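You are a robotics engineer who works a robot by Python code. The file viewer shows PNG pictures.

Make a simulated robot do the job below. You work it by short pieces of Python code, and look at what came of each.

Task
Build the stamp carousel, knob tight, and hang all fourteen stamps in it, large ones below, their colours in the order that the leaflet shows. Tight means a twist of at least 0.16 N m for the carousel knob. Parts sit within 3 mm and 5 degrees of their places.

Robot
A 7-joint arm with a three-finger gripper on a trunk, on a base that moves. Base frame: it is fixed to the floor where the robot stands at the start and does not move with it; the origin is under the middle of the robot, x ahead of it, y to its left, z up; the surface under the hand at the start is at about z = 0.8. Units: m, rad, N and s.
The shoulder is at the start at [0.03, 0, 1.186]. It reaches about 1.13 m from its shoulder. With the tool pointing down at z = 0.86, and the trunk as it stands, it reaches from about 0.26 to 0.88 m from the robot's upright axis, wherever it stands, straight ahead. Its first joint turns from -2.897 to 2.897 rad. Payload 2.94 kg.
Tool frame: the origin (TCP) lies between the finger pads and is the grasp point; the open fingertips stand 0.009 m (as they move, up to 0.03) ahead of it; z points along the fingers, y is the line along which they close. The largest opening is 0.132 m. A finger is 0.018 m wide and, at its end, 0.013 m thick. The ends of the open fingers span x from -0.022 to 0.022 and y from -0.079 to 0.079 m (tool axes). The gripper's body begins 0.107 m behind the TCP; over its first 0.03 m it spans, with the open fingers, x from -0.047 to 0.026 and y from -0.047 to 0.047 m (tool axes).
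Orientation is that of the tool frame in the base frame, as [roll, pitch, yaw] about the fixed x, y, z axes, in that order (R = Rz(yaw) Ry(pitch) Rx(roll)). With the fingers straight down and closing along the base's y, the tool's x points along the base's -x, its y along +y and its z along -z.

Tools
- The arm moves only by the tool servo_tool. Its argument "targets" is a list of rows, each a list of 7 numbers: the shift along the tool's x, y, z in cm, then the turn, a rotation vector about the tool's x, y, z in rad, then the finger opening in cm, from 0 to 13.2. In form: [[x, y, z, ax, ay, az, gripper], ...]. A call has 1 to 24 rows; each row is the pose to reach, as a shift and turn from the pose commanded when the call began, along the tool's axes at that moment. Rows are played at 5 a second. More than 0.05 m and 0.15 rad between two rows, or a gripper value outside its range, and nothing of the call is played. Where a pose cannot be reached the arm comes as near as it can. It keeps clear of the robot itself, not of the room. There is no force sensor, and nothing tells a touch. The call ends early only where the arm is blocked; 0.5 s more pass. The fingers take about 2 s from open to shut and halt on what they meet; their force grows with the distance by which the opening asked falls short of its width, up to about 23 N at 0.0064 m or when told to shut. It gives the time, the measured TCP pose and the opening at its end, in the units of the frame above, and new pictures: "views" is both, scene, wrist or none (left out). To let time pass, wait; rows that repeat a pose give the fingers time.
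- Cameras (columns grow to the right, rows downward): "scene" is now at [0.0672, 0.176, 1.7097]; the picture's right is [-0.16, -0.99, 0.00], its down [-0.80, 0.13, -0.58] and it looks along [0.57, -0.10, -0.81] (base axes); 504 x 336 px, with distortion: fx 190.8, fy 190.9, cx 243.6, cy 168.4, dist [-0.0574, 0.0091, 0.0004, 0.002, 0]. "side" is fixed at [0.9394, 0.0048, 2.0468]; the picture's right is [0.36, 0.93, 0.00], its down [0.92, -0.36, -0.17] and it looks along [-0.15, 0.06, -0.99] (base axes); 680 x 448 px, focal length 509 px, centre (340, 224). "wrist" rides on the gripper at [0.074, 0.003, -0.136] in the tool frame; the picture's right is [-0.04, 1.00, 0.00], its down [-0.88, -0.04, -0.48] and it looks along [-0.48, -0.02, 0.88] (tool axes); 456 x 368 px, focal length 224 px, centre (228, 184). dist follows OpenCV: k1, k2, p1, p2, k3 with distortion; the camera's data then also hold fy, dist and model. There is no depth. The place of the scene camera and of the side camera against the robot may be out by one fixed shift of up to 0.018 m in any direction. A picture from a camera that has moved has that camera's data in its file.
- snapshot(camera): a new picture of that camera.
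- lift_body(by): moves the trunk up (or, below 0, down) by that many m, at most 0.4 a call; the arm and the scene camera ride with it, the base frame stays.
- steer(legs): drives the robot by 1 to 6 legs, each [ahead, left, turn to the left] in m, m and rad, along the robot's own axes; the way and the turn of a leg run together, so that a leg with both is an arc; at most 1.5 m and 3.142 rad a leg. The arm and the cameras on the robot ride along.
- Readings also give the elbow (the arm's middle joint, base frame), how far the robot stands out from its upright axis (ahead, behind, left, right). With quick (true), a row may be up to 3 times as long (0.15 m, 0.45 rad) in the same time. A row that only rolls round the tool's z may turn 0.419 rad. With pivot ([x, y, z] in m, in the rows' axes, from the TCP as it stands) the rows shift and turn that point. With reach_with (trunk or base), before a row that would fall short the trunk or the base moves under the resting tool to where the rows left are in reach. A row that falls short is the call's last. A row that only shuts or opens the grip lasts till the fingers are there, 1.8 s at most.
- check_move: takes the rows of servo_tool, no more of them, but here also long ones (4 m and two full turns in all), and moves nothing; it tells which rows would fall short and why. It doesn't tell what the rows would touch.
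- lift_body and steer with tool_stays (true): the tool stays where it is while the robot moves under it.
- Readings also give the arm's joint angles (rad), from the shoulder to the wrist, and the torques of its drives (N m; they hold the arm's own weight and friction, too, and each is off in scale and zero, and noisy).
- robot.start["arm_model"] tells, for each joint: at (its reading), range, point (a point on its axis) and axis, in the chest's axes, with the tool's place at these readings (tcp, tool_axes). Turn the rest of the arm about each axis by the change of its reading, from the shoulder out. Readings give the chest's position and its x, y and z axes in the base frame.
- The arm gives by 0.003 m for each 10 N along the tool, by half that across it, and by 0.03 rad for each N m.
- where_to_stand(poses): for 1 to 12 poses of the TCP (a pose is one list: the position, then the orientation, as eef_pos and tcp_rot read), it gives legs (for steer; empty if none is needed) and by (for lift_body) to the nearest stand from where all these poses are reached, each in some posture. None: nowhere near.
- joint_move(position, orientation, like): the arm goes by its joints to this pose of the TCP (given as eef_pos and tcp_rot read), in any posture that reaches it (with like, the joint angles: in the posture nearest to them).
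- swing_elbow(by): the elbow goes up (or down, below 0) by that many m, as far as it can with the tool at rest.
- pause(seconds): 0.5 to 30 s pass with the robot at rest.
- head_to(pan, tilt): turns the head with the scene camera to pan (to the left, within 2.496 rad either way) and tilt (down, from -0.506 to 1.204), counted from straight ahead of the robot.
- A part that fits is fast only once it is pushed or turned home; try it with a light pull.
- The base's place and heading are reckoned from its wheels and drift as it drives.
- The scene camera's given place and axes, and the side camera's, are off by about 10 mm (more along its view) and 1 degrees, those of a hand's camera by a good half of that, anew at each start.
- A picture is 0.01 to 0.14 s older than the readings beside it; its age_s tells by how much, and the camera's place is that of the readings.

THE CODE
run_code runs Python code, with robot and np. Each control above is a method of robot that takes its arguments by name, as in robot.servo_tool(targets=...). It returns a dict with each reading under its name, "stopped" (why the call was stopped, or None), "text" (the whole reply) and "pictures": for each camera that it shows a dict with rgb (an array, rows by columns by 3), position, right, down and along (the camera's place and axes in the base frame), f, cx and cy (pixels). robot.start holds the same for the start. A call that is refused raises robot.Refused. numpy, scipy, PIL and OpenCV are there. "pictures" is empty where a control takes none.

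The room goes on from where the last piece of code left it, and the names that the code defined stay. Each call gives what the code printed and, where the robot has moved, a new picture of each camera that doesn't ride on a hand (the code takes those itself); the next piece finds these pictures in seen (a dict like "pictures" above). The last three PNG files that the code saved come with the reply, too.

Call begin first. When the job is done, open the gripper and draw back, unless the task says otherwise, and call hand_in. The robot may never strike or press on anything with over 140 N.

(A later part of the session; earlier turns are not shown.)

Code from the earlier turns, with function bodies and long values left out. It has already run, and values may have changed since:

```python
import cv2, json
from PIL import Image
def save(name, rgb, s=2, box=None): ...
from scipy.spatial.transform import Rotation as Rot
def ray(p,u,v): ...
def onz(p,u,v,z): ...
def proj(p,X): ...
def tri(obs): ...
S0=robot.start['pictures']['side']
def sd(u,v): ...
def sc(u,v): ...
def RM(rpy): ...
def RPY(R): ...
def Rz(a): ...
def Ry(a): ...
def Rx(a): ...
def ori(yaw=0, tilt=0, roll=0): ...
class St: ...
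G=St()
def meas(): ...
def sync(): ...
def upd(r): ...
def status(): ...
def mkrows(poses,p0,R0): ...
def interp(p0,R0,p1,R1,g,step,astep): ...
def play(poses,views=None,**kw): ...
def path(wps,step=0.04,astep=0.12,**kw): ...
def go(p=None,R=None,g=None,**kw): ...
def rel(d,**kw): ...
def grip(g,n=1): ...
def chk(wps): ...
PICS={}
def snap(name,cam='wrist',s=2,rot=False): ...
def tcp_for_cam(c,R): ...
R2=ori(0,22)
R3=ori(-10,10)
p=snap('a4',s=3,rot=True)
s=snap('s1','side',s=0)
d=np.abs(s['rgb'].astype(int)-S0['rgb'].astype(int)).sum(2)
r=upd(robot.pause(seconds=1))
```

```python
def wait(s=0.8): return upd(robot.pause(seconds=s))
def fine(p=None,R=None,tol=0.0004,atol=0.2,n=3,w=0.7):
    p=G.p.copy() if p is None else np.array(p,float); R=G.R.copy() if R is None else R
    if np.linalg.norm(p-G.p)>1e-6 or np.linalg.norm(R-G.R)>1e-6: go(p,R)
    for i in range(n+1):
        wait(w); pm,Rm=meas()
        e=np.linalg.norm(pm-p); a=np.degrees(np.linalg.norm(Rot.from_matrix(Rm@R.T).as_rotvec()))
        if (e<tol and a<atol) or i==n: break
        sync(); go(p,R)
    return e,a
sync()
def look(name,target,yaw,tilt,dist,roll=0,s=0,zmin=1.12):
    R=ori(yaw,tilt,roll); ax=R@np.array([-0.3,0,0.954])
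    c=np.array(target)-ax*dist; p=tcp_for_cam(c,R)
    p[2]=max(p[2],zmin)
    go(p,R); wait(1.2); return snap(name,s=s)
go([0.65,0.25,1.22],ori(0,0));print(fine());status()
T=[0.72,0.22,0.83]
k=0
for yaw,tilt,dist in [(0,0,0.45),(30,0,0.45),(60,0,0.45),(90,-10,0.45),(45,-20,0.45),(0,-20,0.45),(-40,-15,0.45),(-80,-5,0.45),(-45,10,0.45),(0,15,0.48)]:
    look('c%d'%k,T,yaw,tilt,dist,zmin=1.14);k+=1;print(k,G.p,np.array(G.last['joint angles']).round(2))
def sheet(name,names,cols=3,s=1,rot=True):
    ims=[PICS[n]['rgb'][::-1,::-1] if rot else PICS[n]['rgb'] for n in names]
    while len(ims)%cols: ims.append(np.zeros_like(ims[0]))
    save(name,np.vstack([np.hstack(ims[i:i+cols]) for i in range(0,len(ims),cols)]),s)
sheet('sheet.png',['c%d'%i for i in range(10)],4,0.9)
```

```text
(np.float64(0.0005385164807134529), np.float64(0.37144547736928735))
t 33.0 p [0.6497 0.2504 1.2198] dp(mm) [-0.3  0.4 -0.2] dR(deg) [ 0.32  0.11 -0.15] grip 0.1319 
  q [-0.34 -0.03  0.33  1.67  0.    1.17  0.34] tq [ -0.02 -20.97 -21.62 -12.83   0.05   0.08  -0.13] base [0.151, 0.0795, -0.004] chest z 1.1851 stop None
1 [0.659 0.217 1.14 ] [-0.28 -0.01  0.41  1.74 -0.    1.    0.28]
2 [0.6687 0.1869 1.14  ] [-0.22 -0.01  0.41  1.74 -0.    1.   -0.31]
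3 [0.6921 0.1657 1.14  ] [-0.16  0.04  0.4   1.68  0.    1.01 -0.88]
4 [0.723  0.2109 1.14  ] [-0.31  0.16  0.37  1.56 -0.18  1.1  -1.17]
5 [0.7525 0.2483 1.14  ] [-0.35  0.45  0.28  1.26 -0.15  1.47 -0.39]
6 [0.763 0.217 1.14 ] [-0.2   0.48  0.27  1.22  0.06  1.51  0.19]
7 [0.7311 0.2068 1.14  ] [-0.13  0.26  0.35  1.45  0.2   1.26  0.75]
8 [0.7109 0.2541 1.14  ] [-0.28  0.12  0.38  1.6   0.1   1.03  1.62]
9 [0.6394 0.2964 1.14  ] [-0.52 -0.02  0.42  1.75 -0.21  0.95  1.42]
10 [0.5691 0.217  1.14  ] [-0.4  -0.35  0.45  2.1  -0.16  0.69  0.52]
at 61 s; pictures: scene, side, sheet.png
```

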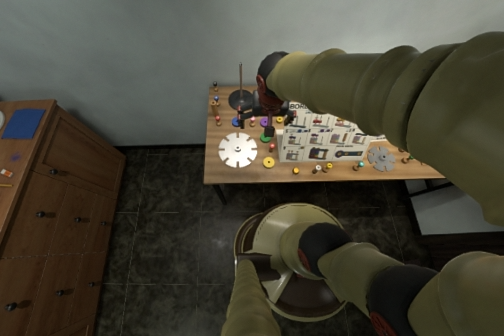

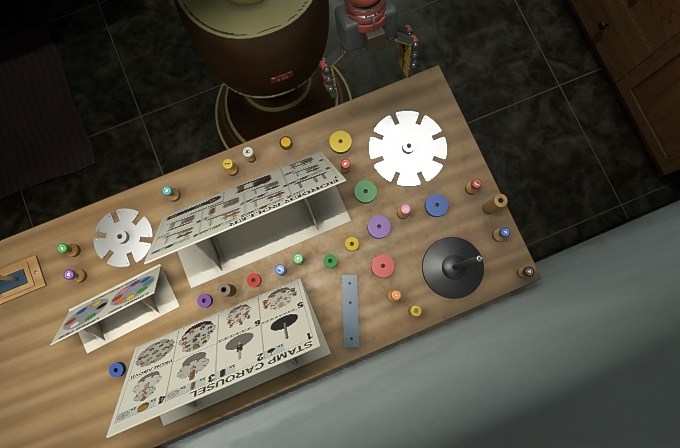

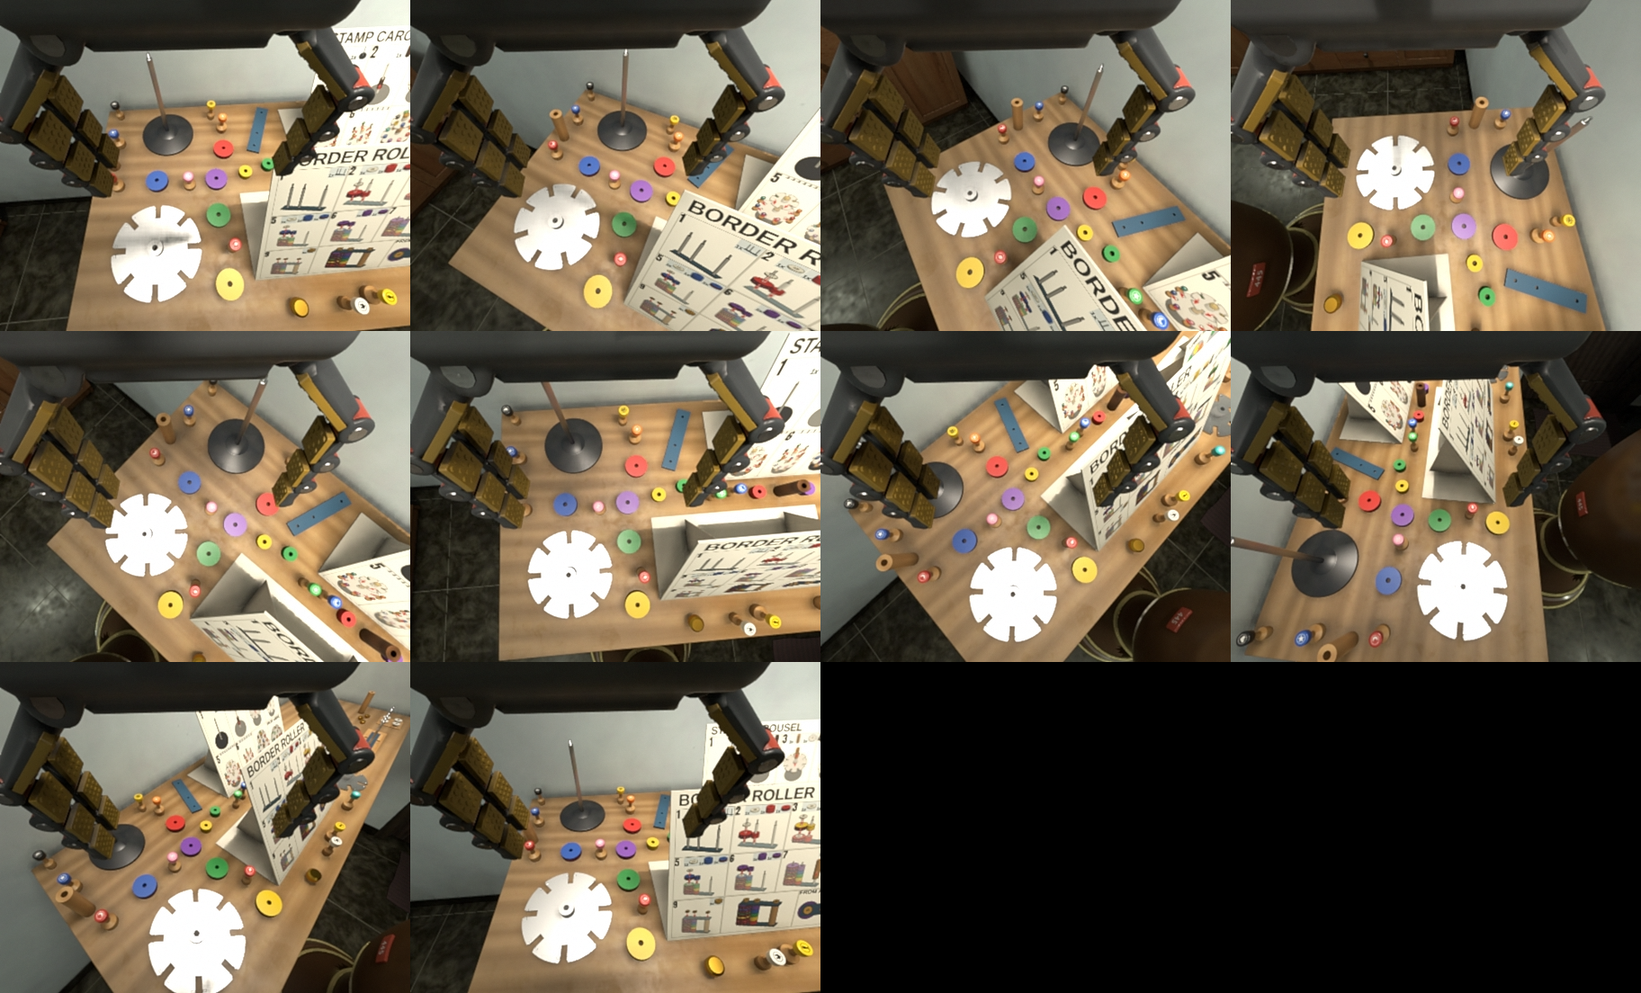

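```python
k=10
go([0.66,0.29,1.14],ori(0,0))
for p,yaw,tilt in [([0.66,0.29,0.96],0,0),([0.70,0.29,0.96],-20,15),([0.70,0.30,0.96],-50,0),([0.72,0.30,0.96],-90,0),([0.74,0.30,0.97],-130,-10),([0.76,0.28,0.96],-40,-20),([0.76,0.28,0.96],10,-20),([0.75,0.28,0.97],60,-15),([0.73,0.29,0.97],110,-10),([0.70,0.27,0.97],40,10),([0.62,0.28,0.94],0,-10),([0.72,0.28,0.96],0,35)]:
    go(p,ori(yaw,tilt));wait(1.2);snap('c%d'%k,s=0);k+=1;print(k,G.p,np.array(G.last['joint angles']).round(2))
sheet('sheet.png',['c%d'%i for i in range(10,22)],4,0.9)
```

```text
11 [0.66 0.29 0.96] [-0.41  0.22  0.55  1.72 -0.    0.64  0.42]
12 [0.7  0.29 0.96] [-0.47  0.17  0.64  1.7  -0.43  0.48  1.18]
13 [0.7  0.3  0.96] [-0.4   0.29  0.55  1.59  0.    0.7   1.27]
14 [0.72 0.3  0.96] [-0.39  0.33  0.54  1.54 -0.    0.73  1.96]
15 [0.74 0.3  0.97] [-0.33  0.26  0.56  1.59  0.16  0.56  2.48]
16 [0.76 0.28 0.96] [-0.21  0.51  0.52  1.27  0.31  1.08  0.73]
17 [0.76 0.28 0.96] [-0.31  0.61  0.46  1.16  0.05  1.25  0.11]
18 [0.75 0.28 0.97] [-0.4   0.47  0.52  1.29 -0.18  1.07 -0.53]
19 [0.73 0.29 0.97] [-0.44  0.31  0.58  1.48 -0.25  0.8  -1.3 ]
20 [0.7  0.27 0.97] [-0.32  0.12  0.68  1.67  0.13  0.52 -0.49]
21 [0.62 0.28 0.94] [-0.39  0.22  0.64  1.66  0.08  0.78  0.33]
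22 [0.72 0.28 0.96] [-0.48 -0.35  1.39  1.42 -1.15  0.3   1.53]
at 101 s; pictures: scene, side, sheet.png
```

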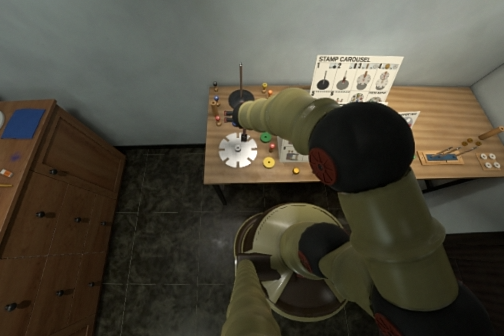

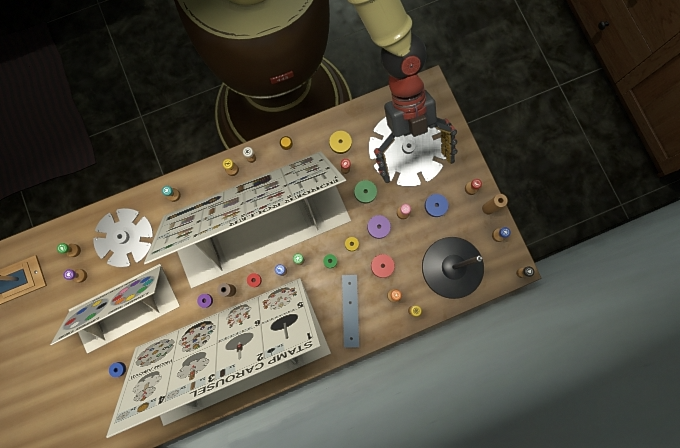

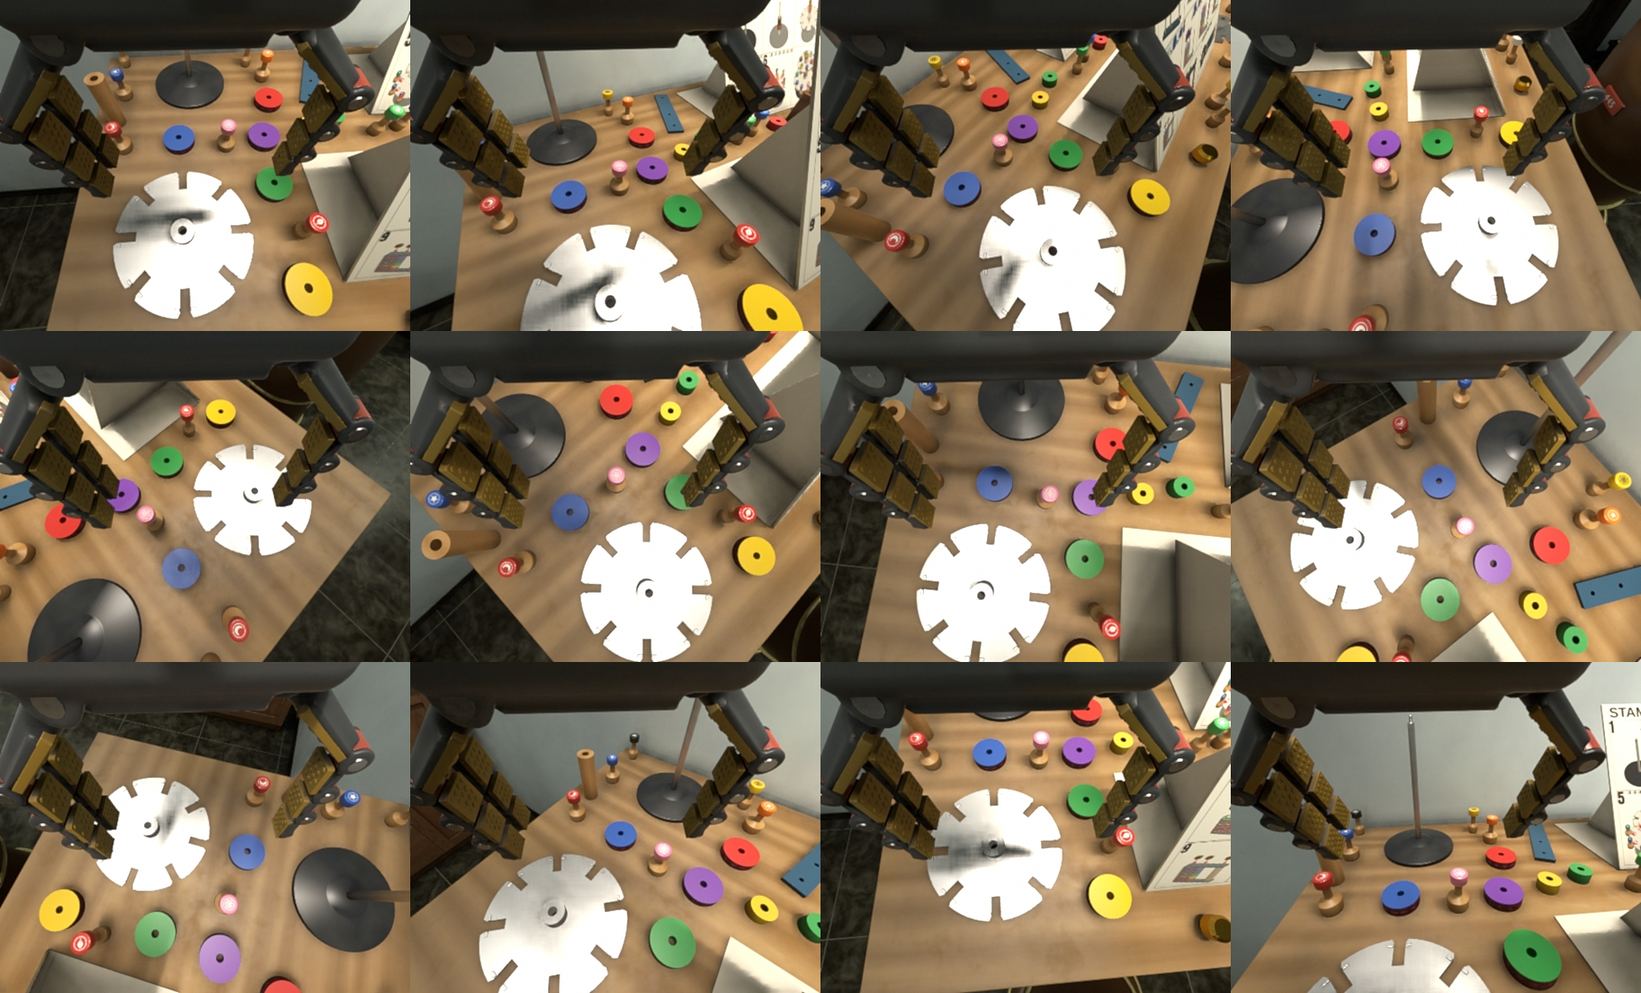

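```python
from scipy.optimize import least_squares
from scipy import ndimage as ndi
# nominal mounting from pictures
Ms=[];ts=[]
for n in ['c%d'%i for i in range(22)]:
    p=PICS[n];tp,tR=p['tcp'];Rc=np.stack([p['right'],p['down'],p['along']],1)
    Ms.append(tR.T@Rc);ts.append(tR.T@(p['position']-tp))
RC0=Rot.from_matrix(np.array(Ms)).mean().as_matrix();TC0=np.mean(ts,0)
print(RC0,TC0,np.std(ts,0),np.std([Rot.from_matrix(RC0.T@M).as_rotvec() for M in Ms],0))
LM={'blue':(1092,513),'purple':(948,566),'green':(914,478),'red':(957,664),'yellow':(851,353),'sy':(879,609),'sg':(825,652),'hub':(1022,365)}
L3={k:onz(S0,u/2.5,v/2.5,0.825 if k!='hub' else 0.84) for k,(u,v) in LM.items()}
print(L3)
FM=np.zeros((368,456),np.uint8)  # gripper mask (open), in rotated picture coords /3
cv2.fillPoly(FM,[np.array([(0,0),(1220,0),(1130,90),(1260,310),(1140,460),(1060,540),(970,600),(910,595),(895,520),(990,370),(1040,280),(980,150),(880,175),(290,185),(260,230),(410,480),(400,580),(385,670),(300,670),(190,620),(90,550),(0,490)])//3],1)
FM=FM[::-1,::-1]>0
def findhole(p,X,search=14):
    u,v=proj(p,X)[0];d=np.linalg.norm(X-p['position'])
    if not(8<u<448 and 8<v<360): return None
    im=cv2.cvtColor(p['rgb'],cv2.COLOR_RGB2LAB).astype(np.float32)
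    rh=0.0048*p['f']/((X-p['position'])@p['along'])
    best=None
    ang=np.linspace(0,2*np.pi,20,endpoint=False)
    # ring direction on the table plane
    off=proj(p,X+np.stack([np.cos(ang),np.sin(ang),0*ang],1)*0.0105)-[u,v]
    for du in range(-search,search+1):
        for dv in range(-search,search+1):
            x,y=int(round(u+du)),int(round(v+dv))
            xs=np.round(x+off[:,0]).astype(int);ys=np.round(y+off[:,1]).astype(int)
            if xs.min()<0 or ys.min()<0 or xs.max()>455 or ys.max()>367 or FM[ys,xs].any(): continue
            c=im[ys,xs];m=c.mean(0);sc_=np.linalg.norm(im[y,x]-m)-4*np.linalg.norm(c-m,axis=1).mean()
            if best is None or sc_>best[0]: best=(sc_,x,y,m)
    if best is None or best[0]<15: return None
    _,x,y,m=best
    mask=np.zeros((368,456),np.uint8);cv2.fillPoly(mask,[np.round(off*0.9+[x,y]).astype(np.int32)],1)
    dd=np.linalg.norm(im-m,axis=2)*mask
    hi=np.percentile(dd[dd>0.4*dd.max()],30)
    w=np.clip((dd-0.2*hi)/(0.6*hi),0,1)
    yy,xx=np.nonzero(w);return np.array([(xx*w[yy,xx]).sum(),(yy*w[yy,xx]).sum()])/w.sum()
OBS=[]
for i in range(22):
    for k,X in L3.items():
        h=findhole(PICS['c%d'%i],X)
        if h is not None: OBS.append(('c%d'%i,k,h))
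print(len(OBS))
def camof(p,cal):
    tp,tR=p['tcp'];Rc=tR@RC0@Rot.from_rotvec(cal[3:6]).as_matrix()
    q=dict(p);q.update(position=tp+tR@(TC0+cal[:3]),right=Rc[:,0],down=Rc[:,1],along=Rc[:,2],f=224.1*(1+cal[6]),cx=227.5,cy=183.5);return q
keys=list(L3)
def res(x,freef=False):
    cal=x[:7].copy();
    if not freef: cal[6]=0
    P=x[7:].reshape(-1,3);cams={n:camof(PICS[n],cal) for n in set(o[0] for o in OBS)}
    return np.concatenate([proj(cams[n],P[keys.index(k)])[0]-h for n,k,h in OBS]+[x[6:7]*1e-3])
x0=np.concatenate([np.zeros(7)]+[L3[k] for k in keys])
for ff in (True,False):
    s=least_squares(res,x0,loss='soft_l1',f_scale=0.5,args=(ff,),x_scale=0.01)
    e=np.linalg.norm(res(s.x,ff)[:-1].reshape(-1,2),axis=1)
    print(s.x[:7],np.median(e),np.percentile(e,90),(e>2).sum());print(s.x[7:].reshape(-1,3))
rr=res(s.x)[:-1].reshape(-1,2)
for i in range(22):
    ii=[j for j,o in enumerate(OBS) if o[0]=='c%d'%i]
    print(i,len(ii),np.median(rr[ii],0).round(2),np.median(np.abs(rr[ii]-np.median(rr[ii],0)),0).round(2))
```

```text
[[-0.0434 -0.879  -0.4749]
 [ 0.9991 -0.0384 -0.0202]
 [-0.0005 -0.4753  0.8798]] [ 0.0737  0.0028 -0.1356] [0.001  0.001  0.0009] [0.0012 0.0013 0.0016]
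{'blue': array([0.7893, 0.317 , 0.825 ]), 'purple': array([0.7873, 0.1659, 0.825 ]), 'green': array([0.6938, 0.1674, 0.825 ]), 'red': array([0.8788, 0.1384, 0.825 ]), 'yellow': array([0.5518, 0.1559, 0.825 ]), 'sy': array([0.8023, 0.088 , 0.825 ]), 'sg': array([0.8223, 0.0244, 0.825 ]), 'hub': array([0.629 , 0.3069, 0.84  ])}
131
[ 0.0041 -0.0072 -0.0095  0.     -0.001  -0.0005  0.0004] 0.334675762854261 0.6304332692648136 2
[[0.7992 0.3243 0.8171]
 [0.7983 0.1721 0.817 ]
 [0.7049 0.1737 0.8176]
 [0.8906 0.1453 0.8164]
 [0.5636 0.1614 0.8169]
 [0.8143 0.0946 0.8204]
 [0.8346 0.0303 0.8187]
 [0.6371 0.3151 0.8257]]
[ 0.0041 -0.0072 -0.0094 -0.     -0.001  -0.0005 -0.    ] 0.33262570220601406 0.6321069401762263 2
[[0.7993 0.3243 0.8171]
 [0.7984 0.1721 0.817 ]
 [0.7049 0.1736 0.8176]
 [0.8906 0.1452 0.8164]
 [0.5636 0.1614 0.8169]
 [0.8144 0.0946 0.8204]
 [0.8346 0.0303 0.8188]
 [0.6371 0.3151 0.8257]]
0 7 [ 0.15 -0.47] [0.09 0.13]
1 8 [0.67 0.02] [0.07 0.07]
2 8 [-0.05  0.32] [0.03 0.04]
3 8 [-0.46  0.02] [0.09 0.07]
4 8 [-0.01 -0.03] [0.06 0.03]
5 7 [ 0.04 -0.36] [0.11 0.15]
6 8 [0.17 0.18] [0.06 0.07]
7 8 [-0.32  0.07] [0.11 0.08]
8 8 [-0.47 -0.08] [0.09 0.07]
9 7 [0.14 0.16] [0.02 0.06]
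10 4 [ 0.04 -0.3 ] [0.04 0.02]
11 4 [0.18 0.35] [0.1  0.04]
12 6 [-0.25  0.19] [0.06 0.11]
13 6 [ 0.16 -0.07] [0.1  0.11]
14 4 [ 0.05 -0.12] [0.05 0.09]
15 3 [0.43 0.07] [0.13 0.03]
16 3 [-0.51  0.72] [0.17 0.11]
17 6 [-0.19  0.15] [0.06 0.09]
18 5 [ 0.15 -0.11] [0.05 0.08]
19 6 [ 0.01 -0.16] [0.11 0.07]
20 3 [-0.3  -0.34] [0.03 0.24]
21 4 [-0.16 -0.01] [0.09 0.09]
at 101 s; pictures: none, as the robot has not moved
```

```python
def camof(p,cal,w=0.5):
    tp,tR=p['tcp'];Rc1=tR@RC0;c1=tp+tR@TC0
    if 'raw' in p: c2,Rc2=p['raw']
    else: c2,Rc2=np.array(p['position']),np.stack([p['right'],p['down'],p['along']],1)
    Rn=Rot.from_matrix(np.array([Rc1,Rc2])).mean(weights=[1-w+1e-9,w+1e-9]).as_matrix();c=c1*(1-w)+c2*w
    tR2=Rn@RC0.T;Rc=Rn@Rot.from_rotvec(cal[3:6]).as_matrix()
    q=dict(p);q.update(raw=(c2,Rc2),position=c+tR2@cal[:3],right=Rc[:,0],down=Rc[:,1],along=Rc[:,2],f=224.1*(1+cal[6]),cx=227.5,cy=183.5,tcp2=(c-tR2@TC0,tR2));return q
def res(x,w):
    cal=x[:7].copy();cal[6]=0
    P=x[7:].reshape(-1,3);cams={n:camof(PICS[n],cal,w) for n in set(o[0] for o in OBS)}
    return np.concatenate([proj(cams[n],P[keys.index(k)])[0]-h for n,k,h in OBS]+[x[6:7]])
for w in (0,0.5,1):
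    s=least_squares(res,s.x,loss='soft_l1',f_scale=0.5,args=(w,),x_scale=0.01)
    e=np.linalg.norm(res(s.x,w)[:-1].reshape(-1,2),axis=1)
    print(w,s.x[:7],np.median(e),np.percentile(e,90))
for i in range(6):
    wait(0.5);r=robot.snapshot(camera='wrist');q=r['pictures']['wrist'];tp,tR=meas()
    print(tp,G.last['tcp_rot'],q['position'],q['along'],tp+tR@TC0-q['position'],G.last['joint angles'],G.last['chest position'])
print(r.keys(),r['text'])
```

```text
0 [ 0.0041 -0.0072 -0.0094 -0.     -0.001  -0.0005 -0.    ] 0.33262570235662775 0.6321069400468037
0.5 [ 0.0034 -0.0076 -0.0073  0.0002 -0.0005  0.0009  0.    ] 0.2468068277512309 0.46001640038203495
1 [ 0.0026 -0.0079 -0.0055  0.001  -0.0009  0.0037  0.    ] 0.38879952954605107 0.8445057132415076
[0.7222 0.2803 0.9607] [-3.138, 0.617, -3.14] [0.5815 0.2824 1.0291] [ 0.8964 -0.0209 -0.4429] [ 0.0021  0.001  -0.0005] [-0.478, -0.351, 1.386, 1.417, -1.148, 0.297, 1.531] [0.153, 0.0819, 1.1859]
[0.7222 0.2803 0.9607] [-3.138, 0.617, -3.14] [0.5816 0.2824 1.0291] [ 0.8964 -0.0209 -0.4429] [ 0.002   0.001  -0.0005] [-0.478, -0.351, 1.386, 1.417, -1.148, 0.297, 1.531] [0.153, 0.0819, 1.1859]
[0.7222 0.2803 0.9607] [-3.138, 0.617, -3.14] [0.5816 0.2824 1.0291] [ 0.8964 -0.0209 -0.4429] [ 0.002   0.001  -0.0005] [-0.478, -0.351, 1.386, 1.417, -1.148, 0.297, 1.531] [0.153, 0.0819, 1.1859]
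[0.7221 0.2804 0.9607] [-3.138, 0.617, -3.14] [0.5815 0.2824 1.0291] [ 0.8963 -0.0209 -0.4429] [ 0.002   0.0011 -0.0005] [-0.478, -0.351, 1.386, 1.417, -1.148, 0.297, 1.531] [0.153, 0.0819, 1.1859]
[0.7221 0.2803 0.9607] [-3.138, 0.617, -3.14] [0.5815 0.2824 1.0291] [ 0.8963 -0.0209 -0.4429] [ 0.002   0.001  -0.0005] [-0.478, -0.351, 1.386, 1.417, -1.148, 0.297, 1.531] [0.153, 0.0819, 1.1859]
[0.7222 0.2803 0.9607] [-3.138, 0.617, -3.14] [0.5815 0.2824 1.0291] [ 0.8964 -0.0209 -0.4429] [ 0.0021  0.001  -0.0005] [-0.478, -0.351, 1.386, 1.417, -1.148, 0.297, 1.531] [0.153, 0.0819, 1.1859]
dict_keys(['stopped', 'text', 'taken', 'pictures']) taken
at 104 s; pictures: scene, side
```

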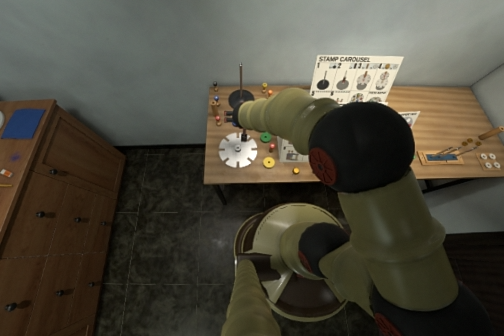

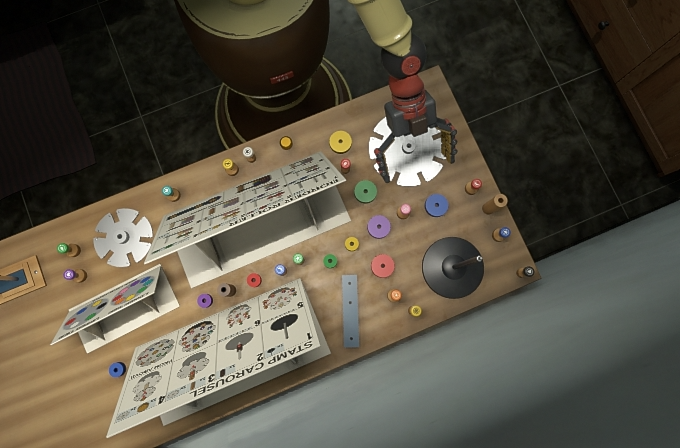

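```python
CM={}
for k,(yaw,tilt,dist) in enumerate([(0,0,0.45),(30,0,0.45),(60,0,0.45),(90,-10,0.45),(45,-20,0.45),(0,-20,0.45),(-40,-15,0.45),(-80,-5,0.45),(-45,10,0.45),(0,15,0.48)]):
    R=ori(yaw,tilt);p=tcp_for_cam(np.array(T)-R@np.array([-0.3,0,0.954])*dist,R);p[2]=max(p[2],1.14);CM['c%d'%k]=(p,R)
for k,(p,yaw,tilt) in enumerate([([0.66,0.29,0.96],0,0),([0.70,0.29,0.96],-20,15),([0.70,0.30,0.96],-50,0),([0.72,0.30,0.96],-90,0),([0.74,0.30,0.97],-130,-10),([0.76,0.28,0.96],-40,-20),([0.76,0.28,0.96],10,-20),([0.75,0.28,0.97],60,-15),([0.73,0.29,0.97],110,-10),([0.70,0.27,0.97],40,10),([0.62,0.28,0.94],0,-10),([0.72,0.28,0.96],0,35)]):
    CM['c%d'%(k+10)]=(np.array(p),ori(yaw,tilt))
cal=np.array([0.0034,-0.0076,-0.0073,0.0002,-0.0005,0.0009,0])
for n,(p,R) in CM.items():
    tp,tR=PICS[n]['tcp'];t2,R2=camof(PICS[n],cal,1)['tcp2']
    print(n,((tp-p)*1e3).round(1),((t2-p)*1e3).round(1),(Rot.from_matrix(tR@R.T).as_rotvec()*1e3).round(1),(Rot.from_matrix(R2@R.T).as_rotvec()*1e3).round(1))
def res3(x):
    cal=x[:7].copy();cal[6]=0
    P=x[7:].reshape(-1,3);cams={}
    for n in CM:
        q=dict(PICS[n]);q['tcp']=CM[n];cams[n]=camof(q,cal,0)
    return np.concatenate([proj(cams[n],P[keys.index(k)])[0]-h for n,k,h in OBS]+[x[6:7]])
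s3=least_squares(res3,s.x,loss='soft_l1',f_scale=0.5,x_scale=0.01)
e=np.linalg.norm(res3(s3.x)[:-1].reshape(-1,2),axis=1);print(s3.x[:7],np.median(e),np.percentile(e,90))
```

```text
c0 [ 1.4 -0.7  2.8] [ 1.  -0.8  2.4] [-4.6 -2.  -0.6] [-3.1 -2.3 -1.5]
c1 [0.8 0.6 1.7] [0.2 1.9 2.8] [-3.5 -3.2 -1. ] [-1.9 -3.1  0. ]
c2 [0.7 0.7 1.7] [0.4 0.5 0.5] [-1.4  1.5  1.4] [-0.2 -1.   1.6]
c3 [ 0.4 -0.2  1.1] [ 2.1  0.2 -0.2] [ 5.5 -2.6  1.2] [ 2.7 -6.2  4.5]
c4 [0.7 0.1 2.4] [-0.1 -0.4  1.7] [-0.2 -4.6 -2.6] [-0.9 -3.4 -0.7]
c5 [1.7 0.3 1.2] [1.8 1.7 2.6] [-3.4 -5.1 -1.4] [-3.9 -5.1 -0.9]
c6 [-0.3  0.   1.3] [1.2 0.  2.8] [-0.1 -1.   0.4] [-0.4 -1.4  0.6]
c7 [-0.6  0.7  2.8] [-0.1  0.9  1.9] [-0.7 -8.8  2.9] [-3.6 -6.6  1.1]
c8 [ 1.8 -0.4  2.8] [ 1.3 -1.9  1.7] [-1.4 -0.6  3.7] [-1.6  0.1  3.8]
c9 [ 0.8 -0.5  0.7] [ 0.3 -1.8  1. ] [-2.5 -4.2 -1.3] [-1.1 -2.3 -0.8]
c10 [1.4 1.4 1.2] [1.3 1.6 1.6] [ 0.6 -5.  -1.6] [-0.2 -4.3 -1.4]
c11 [ 1.9 -0.4  0.7] [ 0.7 -0.3  0.9] [-2.3 -4.7  3.3] [-1.9 -4.4  4.5]
c12 [1.7 0.8 1.2] [2.5 0.9 0.7] [ 2.7 -6.3  2.1] [ 1.8 -6.5  0.1]
c13 [0.4 0.  2. ] [ 1.7 -0.3  1.9] [-2.  -2.6  2.2] [-1.7 -1.8  5.1]
c14 [ 1.3 -0.4  2.8] [ 2.1 -2.2  1.3] [-2.5 -3.8  1.5] [-4.3 -4.5  0.1]
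c15 [0.  0.2 2.3] [ 2.9 -1.2  0.8] [-5.8 -1.7  0.8] [-5.3 -1.7 -1.3]
c16 [0.1 0.7 2.6] [ 1.2 -0.4  1.7] [ 0.7 -6.   4.2] [ 2.5 -6.3  5.8]
c17 [ 1.  -0.6  0.6] [ 2.  -1.2  1.3] [-6.5 -6.9  0.9] [-6.  -6.1  0.3]
c18 [1.2 0.1 0.7] [ 1.  -1.4  1.5] [-3.5 -0.6 -2.4] [-4.  -0.4 -4. ]
c19 [1.7 0.2 2.2] [ 1.4 -1.6  1.7] [-2.3 -1.2  1. ] [-2.9 -0.2  0.1]
c20 [ 2.1  0.2 -0.3] [ 2.  -0.3  0.3] [-6.5 -6.5  1.7] [-7.2 -7.7  0.1]
c21 [2.1 0.3 0.7] [ 0.1 -0.5  1.2] [-2.9 -6.1 -0.5] [-1.4 -6.1 -0.1]
[ 0.0046 -0.0067 -0.0081 -0.0023 -0.0014 -0.003   0.    ] 0.5330446902966712 1.0728868292008251
at 104 s; pictures: none, as the robot has not moved
```

```python
names=['c%d'%i for i in range(22)]
def nudge(q,d):
    q=dict(q);Rn=Rot.from_rotvec(d[3:]).as_matrix()
    q['position']=q['position']+d[:3]
    for k in('right','down','along'): q[k]=Rn@q[k]
    return q
oi={n:[j for j,o in enumerate(OBS) if o[0]==n] for n in names}
OH=np.array([o[2] for o in OBS]);OK_=np.array([keys.index(o[1]) for o in OBS])
def res4(x):
    cal=x[:7].copy();cal[6]=0
    P=x[7:31].reshape(-1,3);dd=x[31:].reshape(-1,6);out=[]
    for i,n in enumerate(names):
        q=nudge(camof(PICS[n],cal,0.45),dd[i]);out.append(((proj(q,P[OK_[oi[n]]])-OH[oi[n]])/0.15).ravel())
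    return np.concatenate(out+[(dd/[.0004,.0004,.0004,.0008,.0008,.0008]).ravel(),x[6:7]])
s4=least_squares(res4,np.concatenate([s.x,np.zeros(132)]),loss='soft_l1',f_scale=1.5,x_scale=0.001)
CAL=s4.x[:7].copy();CAL[6]=0
cov=np.linalg.pinv(s4.jac.T@s4.jac);print(CAL,np.sqrt(np.diag(cov))[:6]);print(s4.x[7:31].reshape(-1,3));print(s4.x[31:].reshape(-1,6).std(0))
LMK={k:s4.x[7:31].reshape(-1,3)[i] for i,k in enumerate(keys)}
CAMS={n:nudge(camof(PICS[n],CAL,0.45),s4.x[31:].reshape(-1,6)[i]) for i,n in enumerate(names)}
TC=TC0+CAL[:3];RC=RC0@Rot.from_rotvec(CAL[3:6]).as_matrix();print(TC)
def toolcam(p):
    q=dict(p);q.update(position=TC,right=RC[:,0],down=RC[:,1],along=RC[:,2],f=224.1,cx=227.5,cy=183.5);return q
def shot(name,w=1.0):
    if w: wait(w)
    p=snap(name,s=0);p['cmd']=(G.p.copy(),G.R.copy());p['gw']=G.last['grip_width'];CAMS[name]=camof(p,CAL,0.45);return CAMS[name]
# remove the mean offset between my tracked command and the readings
G.p=G.p+[0.001,0,0.0015];G.R=Rot.from_rotvec([-0.002,-0.0036,0.0008]).as_matrix()@G.R
go([0.70,0.28,1.10],ori(0,60))
nm=[]
for g in (8,5,3,2,0):
    grip(g,2);shot('g%g'%g);nm.append('g%g'%g);snap('gs%g'%g,'side',s=0);print(g,G.last['grip_width'])
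sheet('sheet.png',nm,3,1.2)
save('gs.png',np.hstack([PICS['gs%g'%g]['rgb'][20:200,350:480] for g in (8,5,3,2,0)]),2.5)
status()
```

```text
[ 0.0044 -0.0078 -0.0072 -0.0021  0.0001 -0.0001  0.    ] [0.0004 0.0003 0.0006 0.0009 0.001  0.0018]
[[0.7994 0.3238 0.8161]
 [0.7984 0.1719 0.8159]
 [0.7052 0.1734 0.8163]
 [0.8903 0.1453 0.8158]
 [0.5641 0.1614 0.8161]
 [0.8144 0.0947 0.8192]
 [0.8346 0.031  0.8188]
 [0.6375 0.3147 0.8243]]
[0.0002 0.0001 0.0003 0.0002 0.0004 0.0004]
[ 0.0781 -0.0049 -0.1428]
8 0.0803
5 0.0498
3 0.0298
2 0.0201
0 0.0002
t 116.6 p [0.6998 0.2787 1.0997] dp(mm) [-0.2 -1.3 -0.3] dR(deg) [0.05 0.07 0.11] grip 0.0002 
  q [-0.6  -0.78  1.47  1.64 -1.82  0.53  2.19] tq [ -0.13 -11.86 -25.71 -12.66  -0.96   1.25  -0.15] base [0.151, 0.0795, -0.004] chest z 1.1824 stop None
at 117 s; pictures: scene, side, sheet.png, gs.png
```

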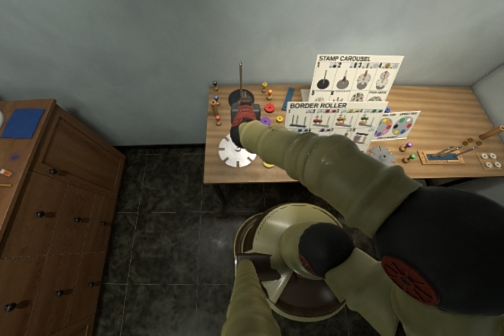

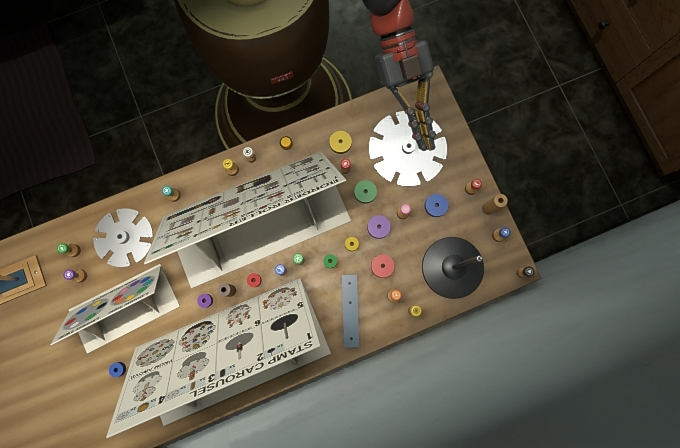

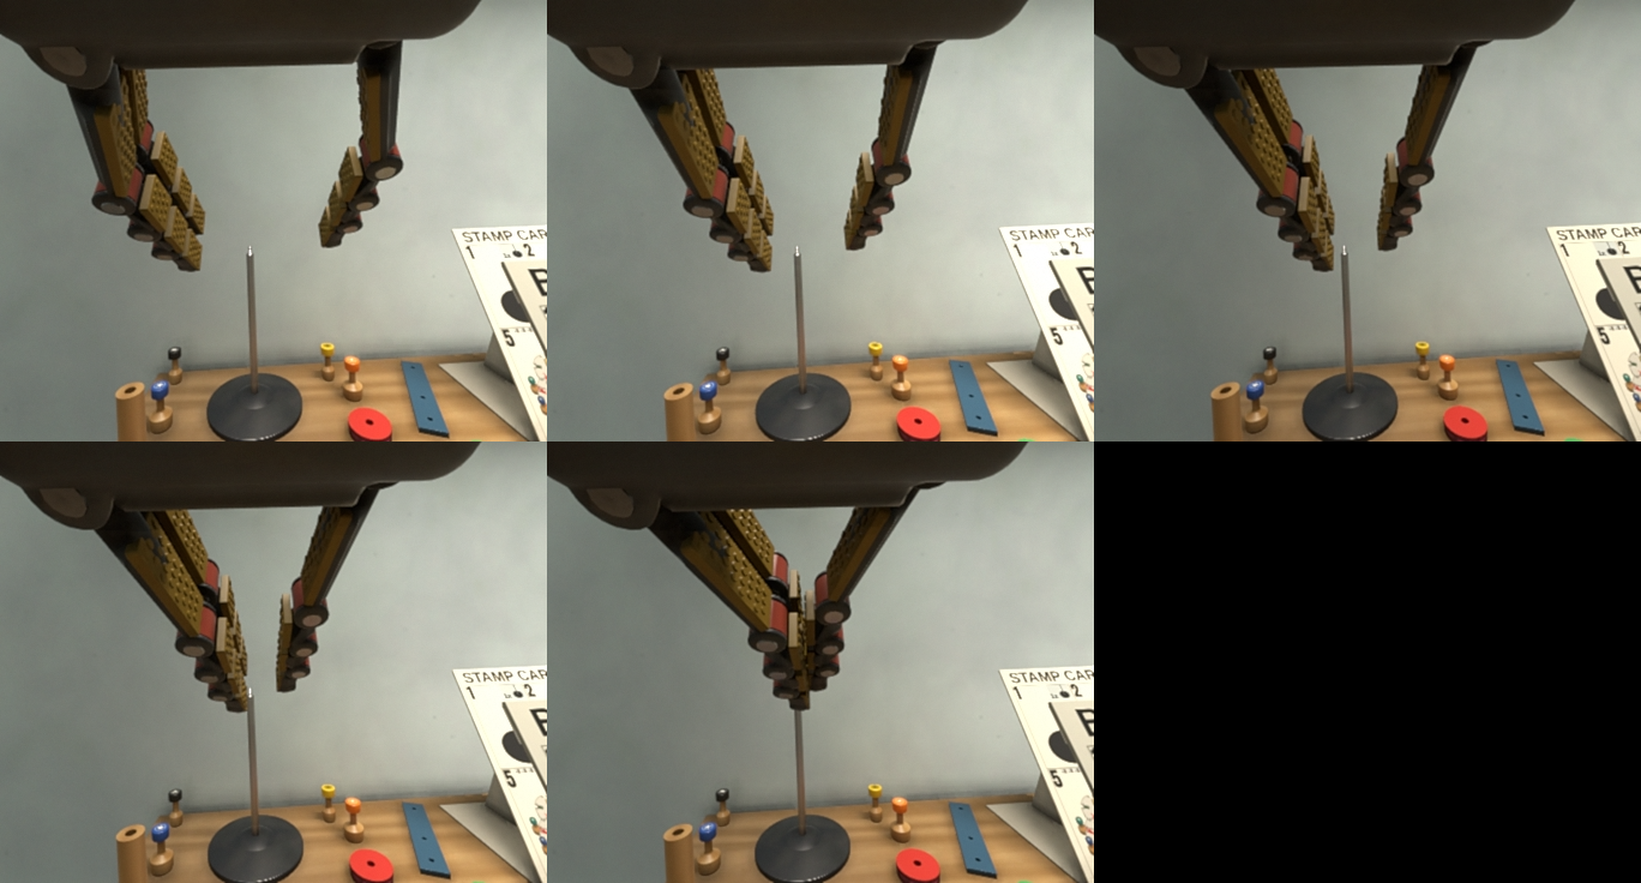

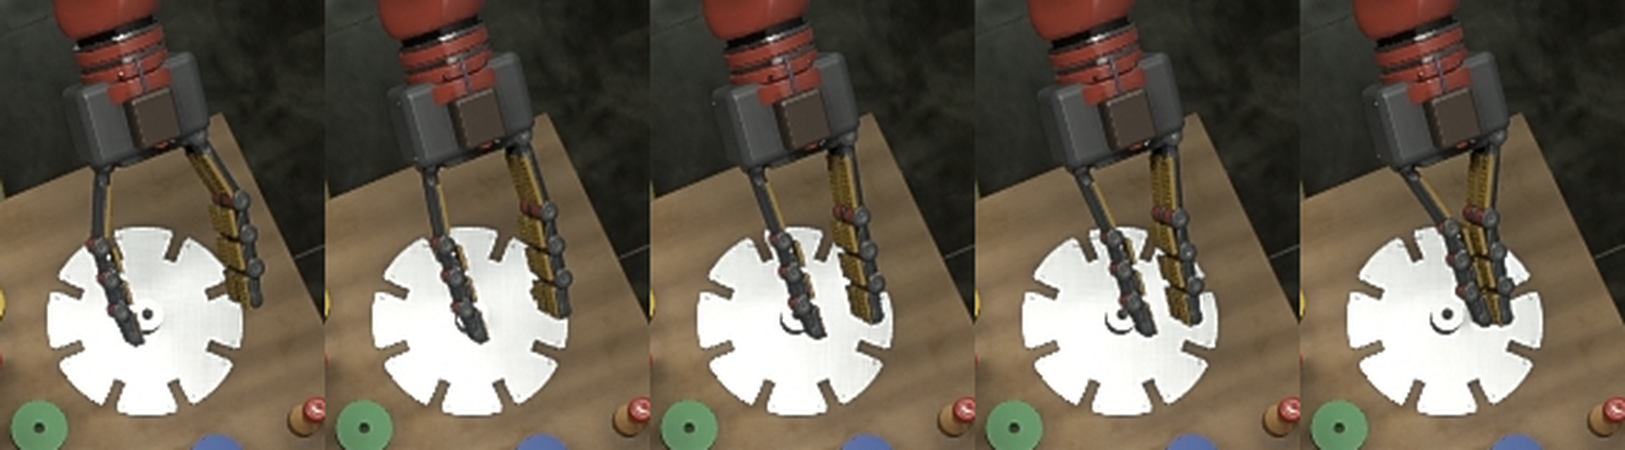

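```python
from PIL import ImageDraw
def flip(q):
    q=dict(q);q['rgb']=np.ascontiguousarray(q['rgb'][::-1,::-1]);q['right']=-q['right'];q['down']=-q['down'];return q
V={n:flip(c) for n,c in CAMS.items()}
def shot(name,w=1.0):
    if w: wait(w)
    p=snap(name,s=0);p['cmd']=(G.p.copy(),G.R.copy());p['gw']=G.last['grip_width'];V[name]=flip(camof(p,CAL,0.45));return V[name]
def TV(name): return flip(toolcam(PICS[name]))
def circ(c,r,n=48,ax=None):
    a=np.linspace(0,2*np.pi,n+1);P=np.stack([np.cos(a),np.sin(a),0*a],1)*r
    if ax is not None: P=P@Rot.align_vectors([ax],[[0,0,1]])[0].as_matrix().T
    return P+np.array(c)
def zoom(q,box=None,s=4,lines=(),pts=(),ticks=True,gamma=1.0):
    if isinstance(q,str): q=V[q]
    H,W=q['rgb'].shape[:2]
    box=box or (0,0,W,H);x0,y0,x1,y1=[int(b) for b in box]
    rgb=q['rgb'] if gamma==1 else (255*(q['rgb']/255.)**gamma).astype(np.uint8)
    im=Image.fromarray(rgb).crop((x0,y0,x1,y1)).resize((int((x1-x0)*s),int((y1-y0)*s)),Image.BICUBIC);d=ImageDraw.Draw(im)
    cv=lambda uv:[((u-x0+.5)*s,(v-y0+.5)*s) for u,v in uv]
    cols=['cyan','magenta','lime','yellow','red','white']
    for i,L in enumerate(lines):
        col=cols[i%6]
        if isinstance(L,tuple): L,col=L
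        d.line(cv(proj(q,np.array(L))),fill=col,width=1)
    for P in pts:
        for u,v in cv(proj(q,np.array(P))): d.line([(u-4,v),(u+4,v)],fill='cyan');d.line([(u,v-4),(u,v+4)],fill='cyan')
    if ticks:
        st=10 if s>=3.5 else 50
        for u in range((x0//st+1)*st,x1,st): X=(u-x0+.5)*s;d.line([(X,0),(X,6)],fill='red');d.text((X-8,7),str(u),fill='red')
        for v in range((y0//st+1)*st,y1,st): Y=(v-y0+.5)*s;d.line([(0,Y),(6,Y)],fill='red');d.text((8,Y-5),str(v),fill='red')
    return im
def around(q,X,h=40,s=5,hv=None,**kw):
    if isinstance(q,str): q=V[q]
    u,v=np.round(proj(q,np.array(X))[0]);hv=hv or h;return zoom(q,(u-h,v-hv,u+h,v+hv),s,**kw)
def tile(name,ims,cols=None):
    cols=cols or len(ims);w=max(i.width for i in ims);h=max(i.height for i in ims);rows=(len(ims)+cols-1)//cols
    o=Image.new('RGB',(w*cols,h*rows))
    for k,i in enumerate(ims): o.paste(i,((k%cols)*w,(k//cols)*h))
    o.save(name)
def pads(g,zt):
    r=lambda xa,xb,y:[[xa,y,zt-0.02],[xa,y,zt],[xb,y,zt],[xb,y,zt-0.02]]
    return [(r(-.009,.009,-g/2),'cyan'),(r(.004,.022,g/2),'cyan'),(r(-.022,-.004,g/2),'cyan')]
tile('f.png',[zoom(TV(n),(120,120,320,240),4,pads(g,0.028),gamma=0.6) for n,g in [('g8',.0803),('g5',.0498),('g3',.0298),('g2',0.0201)]],2)
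```

```text
at 117 s; pictures: f.png
```

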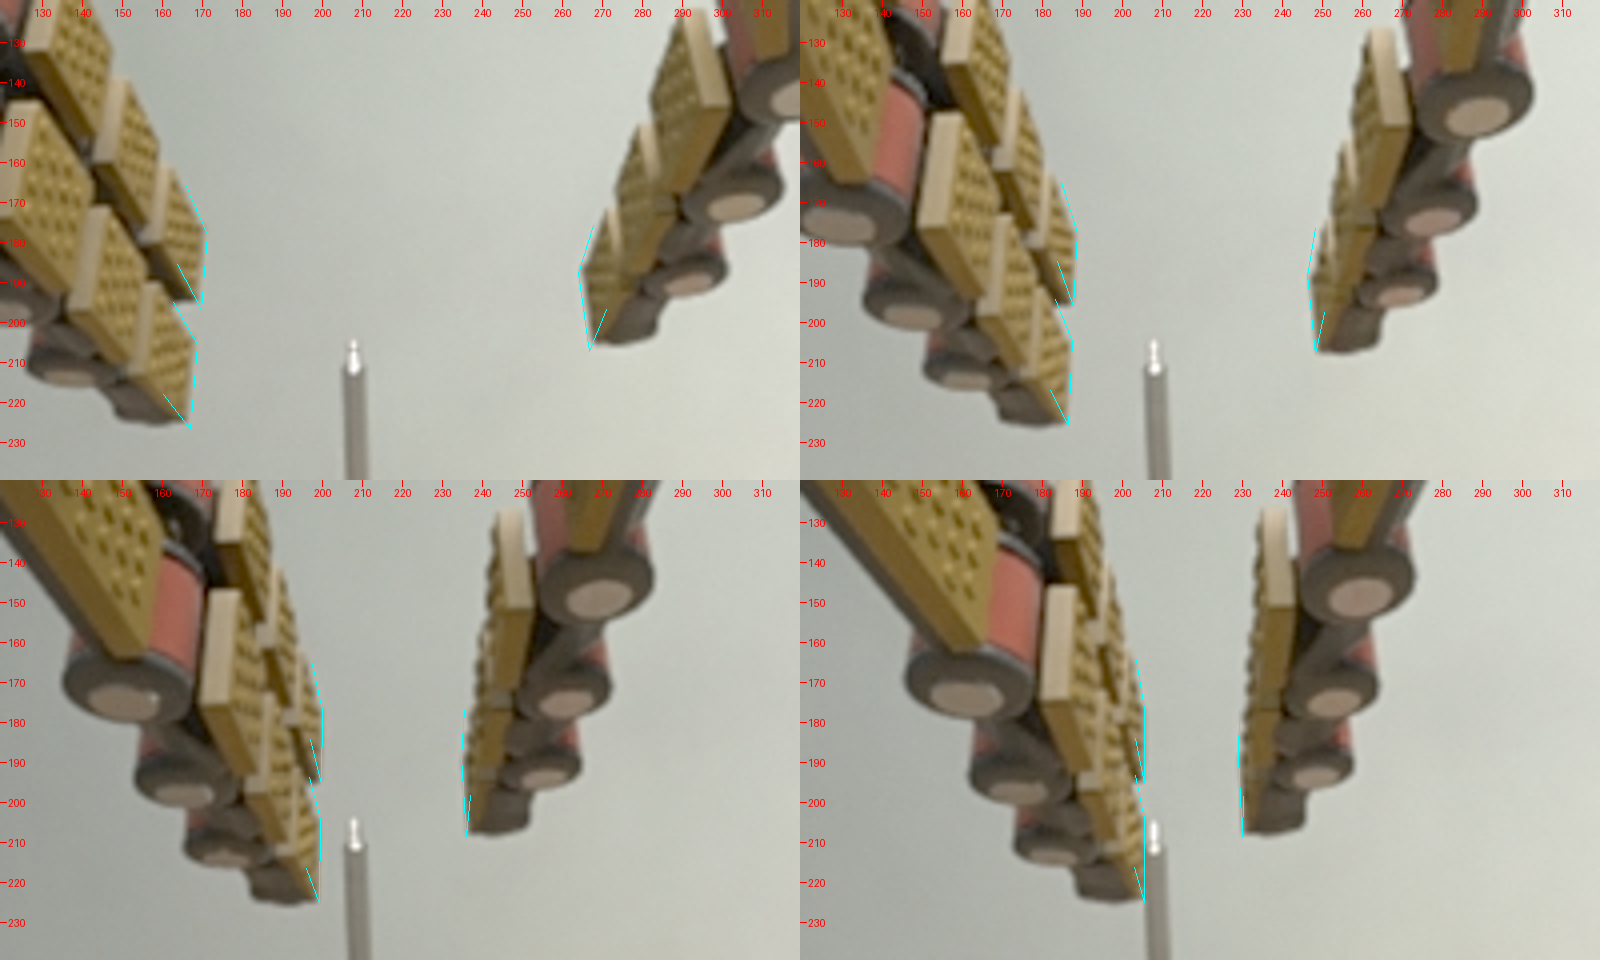

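```python
go([0.72,0.28,1.0],ori(0,35),13.2)
go([0.80,0.27,0.92],ori(0,30));shot('d0');status()
go([0.80,0.32,0.92],ori(10,20));shot('d1');status()
go([0.66,0.31,0.92],ori(0,10))
go([0.66,0.31,0.875],ori(0,10));shot('d2');status()
for n in ('d0','d1','d2'): zoom(n,(0,40,456,368),3).save(n+'.png')
```

```text
t 121.1 p [0.8007 0.2695 0.9203] dp(mm) [ 0.7 -0.5  0.3] dR(deg) [ 0.08 -0.02 -0.05] grip 0.1315 
  q [-0.37  0.2   0.83  1.53 -1.19  0.2   1.51] tq [  0.12 -29.18 -24.78  -9.76  -0.25  -0.07  -0.06] base [0.151, 0.0795, -0.004] chest z 1.1837 stop None
t 123.1 p [0.8011 0.3197 0.9204] dp(mm) [ 1.1 -0.3  0.4] dR(deg) [-0.17  0.15  0.12] grip 0.1315 
  q [-0.4   0.64  0.08  1.85 -0.33  0.24  0.52] tq [  0.31 -34.01 -22.15  -9.64  -0.15  -0.57  -0.05] base [0.151, 0.0795, -0.004] chest z 1.1811 stop None
t 126.2 p [0.6604 0.3098 0.8757] dp(mm) [ 0.4 -0.2  0.7] dR(deg) [0.03 0.15 0.15] grip 0.1315 
  q [-0.48  0.53  0.21  2.02 -0.35  0.23  0.82] tq [  0.13 -29.38 -19.52  -6.63  -0.09  -0.19  -0.1 ] base [0.151, 0.0795, -0.004] chest z 1.1815 stop None
at 126 s; pictures: scene, side, d0.png, d1.png, d2.png
```

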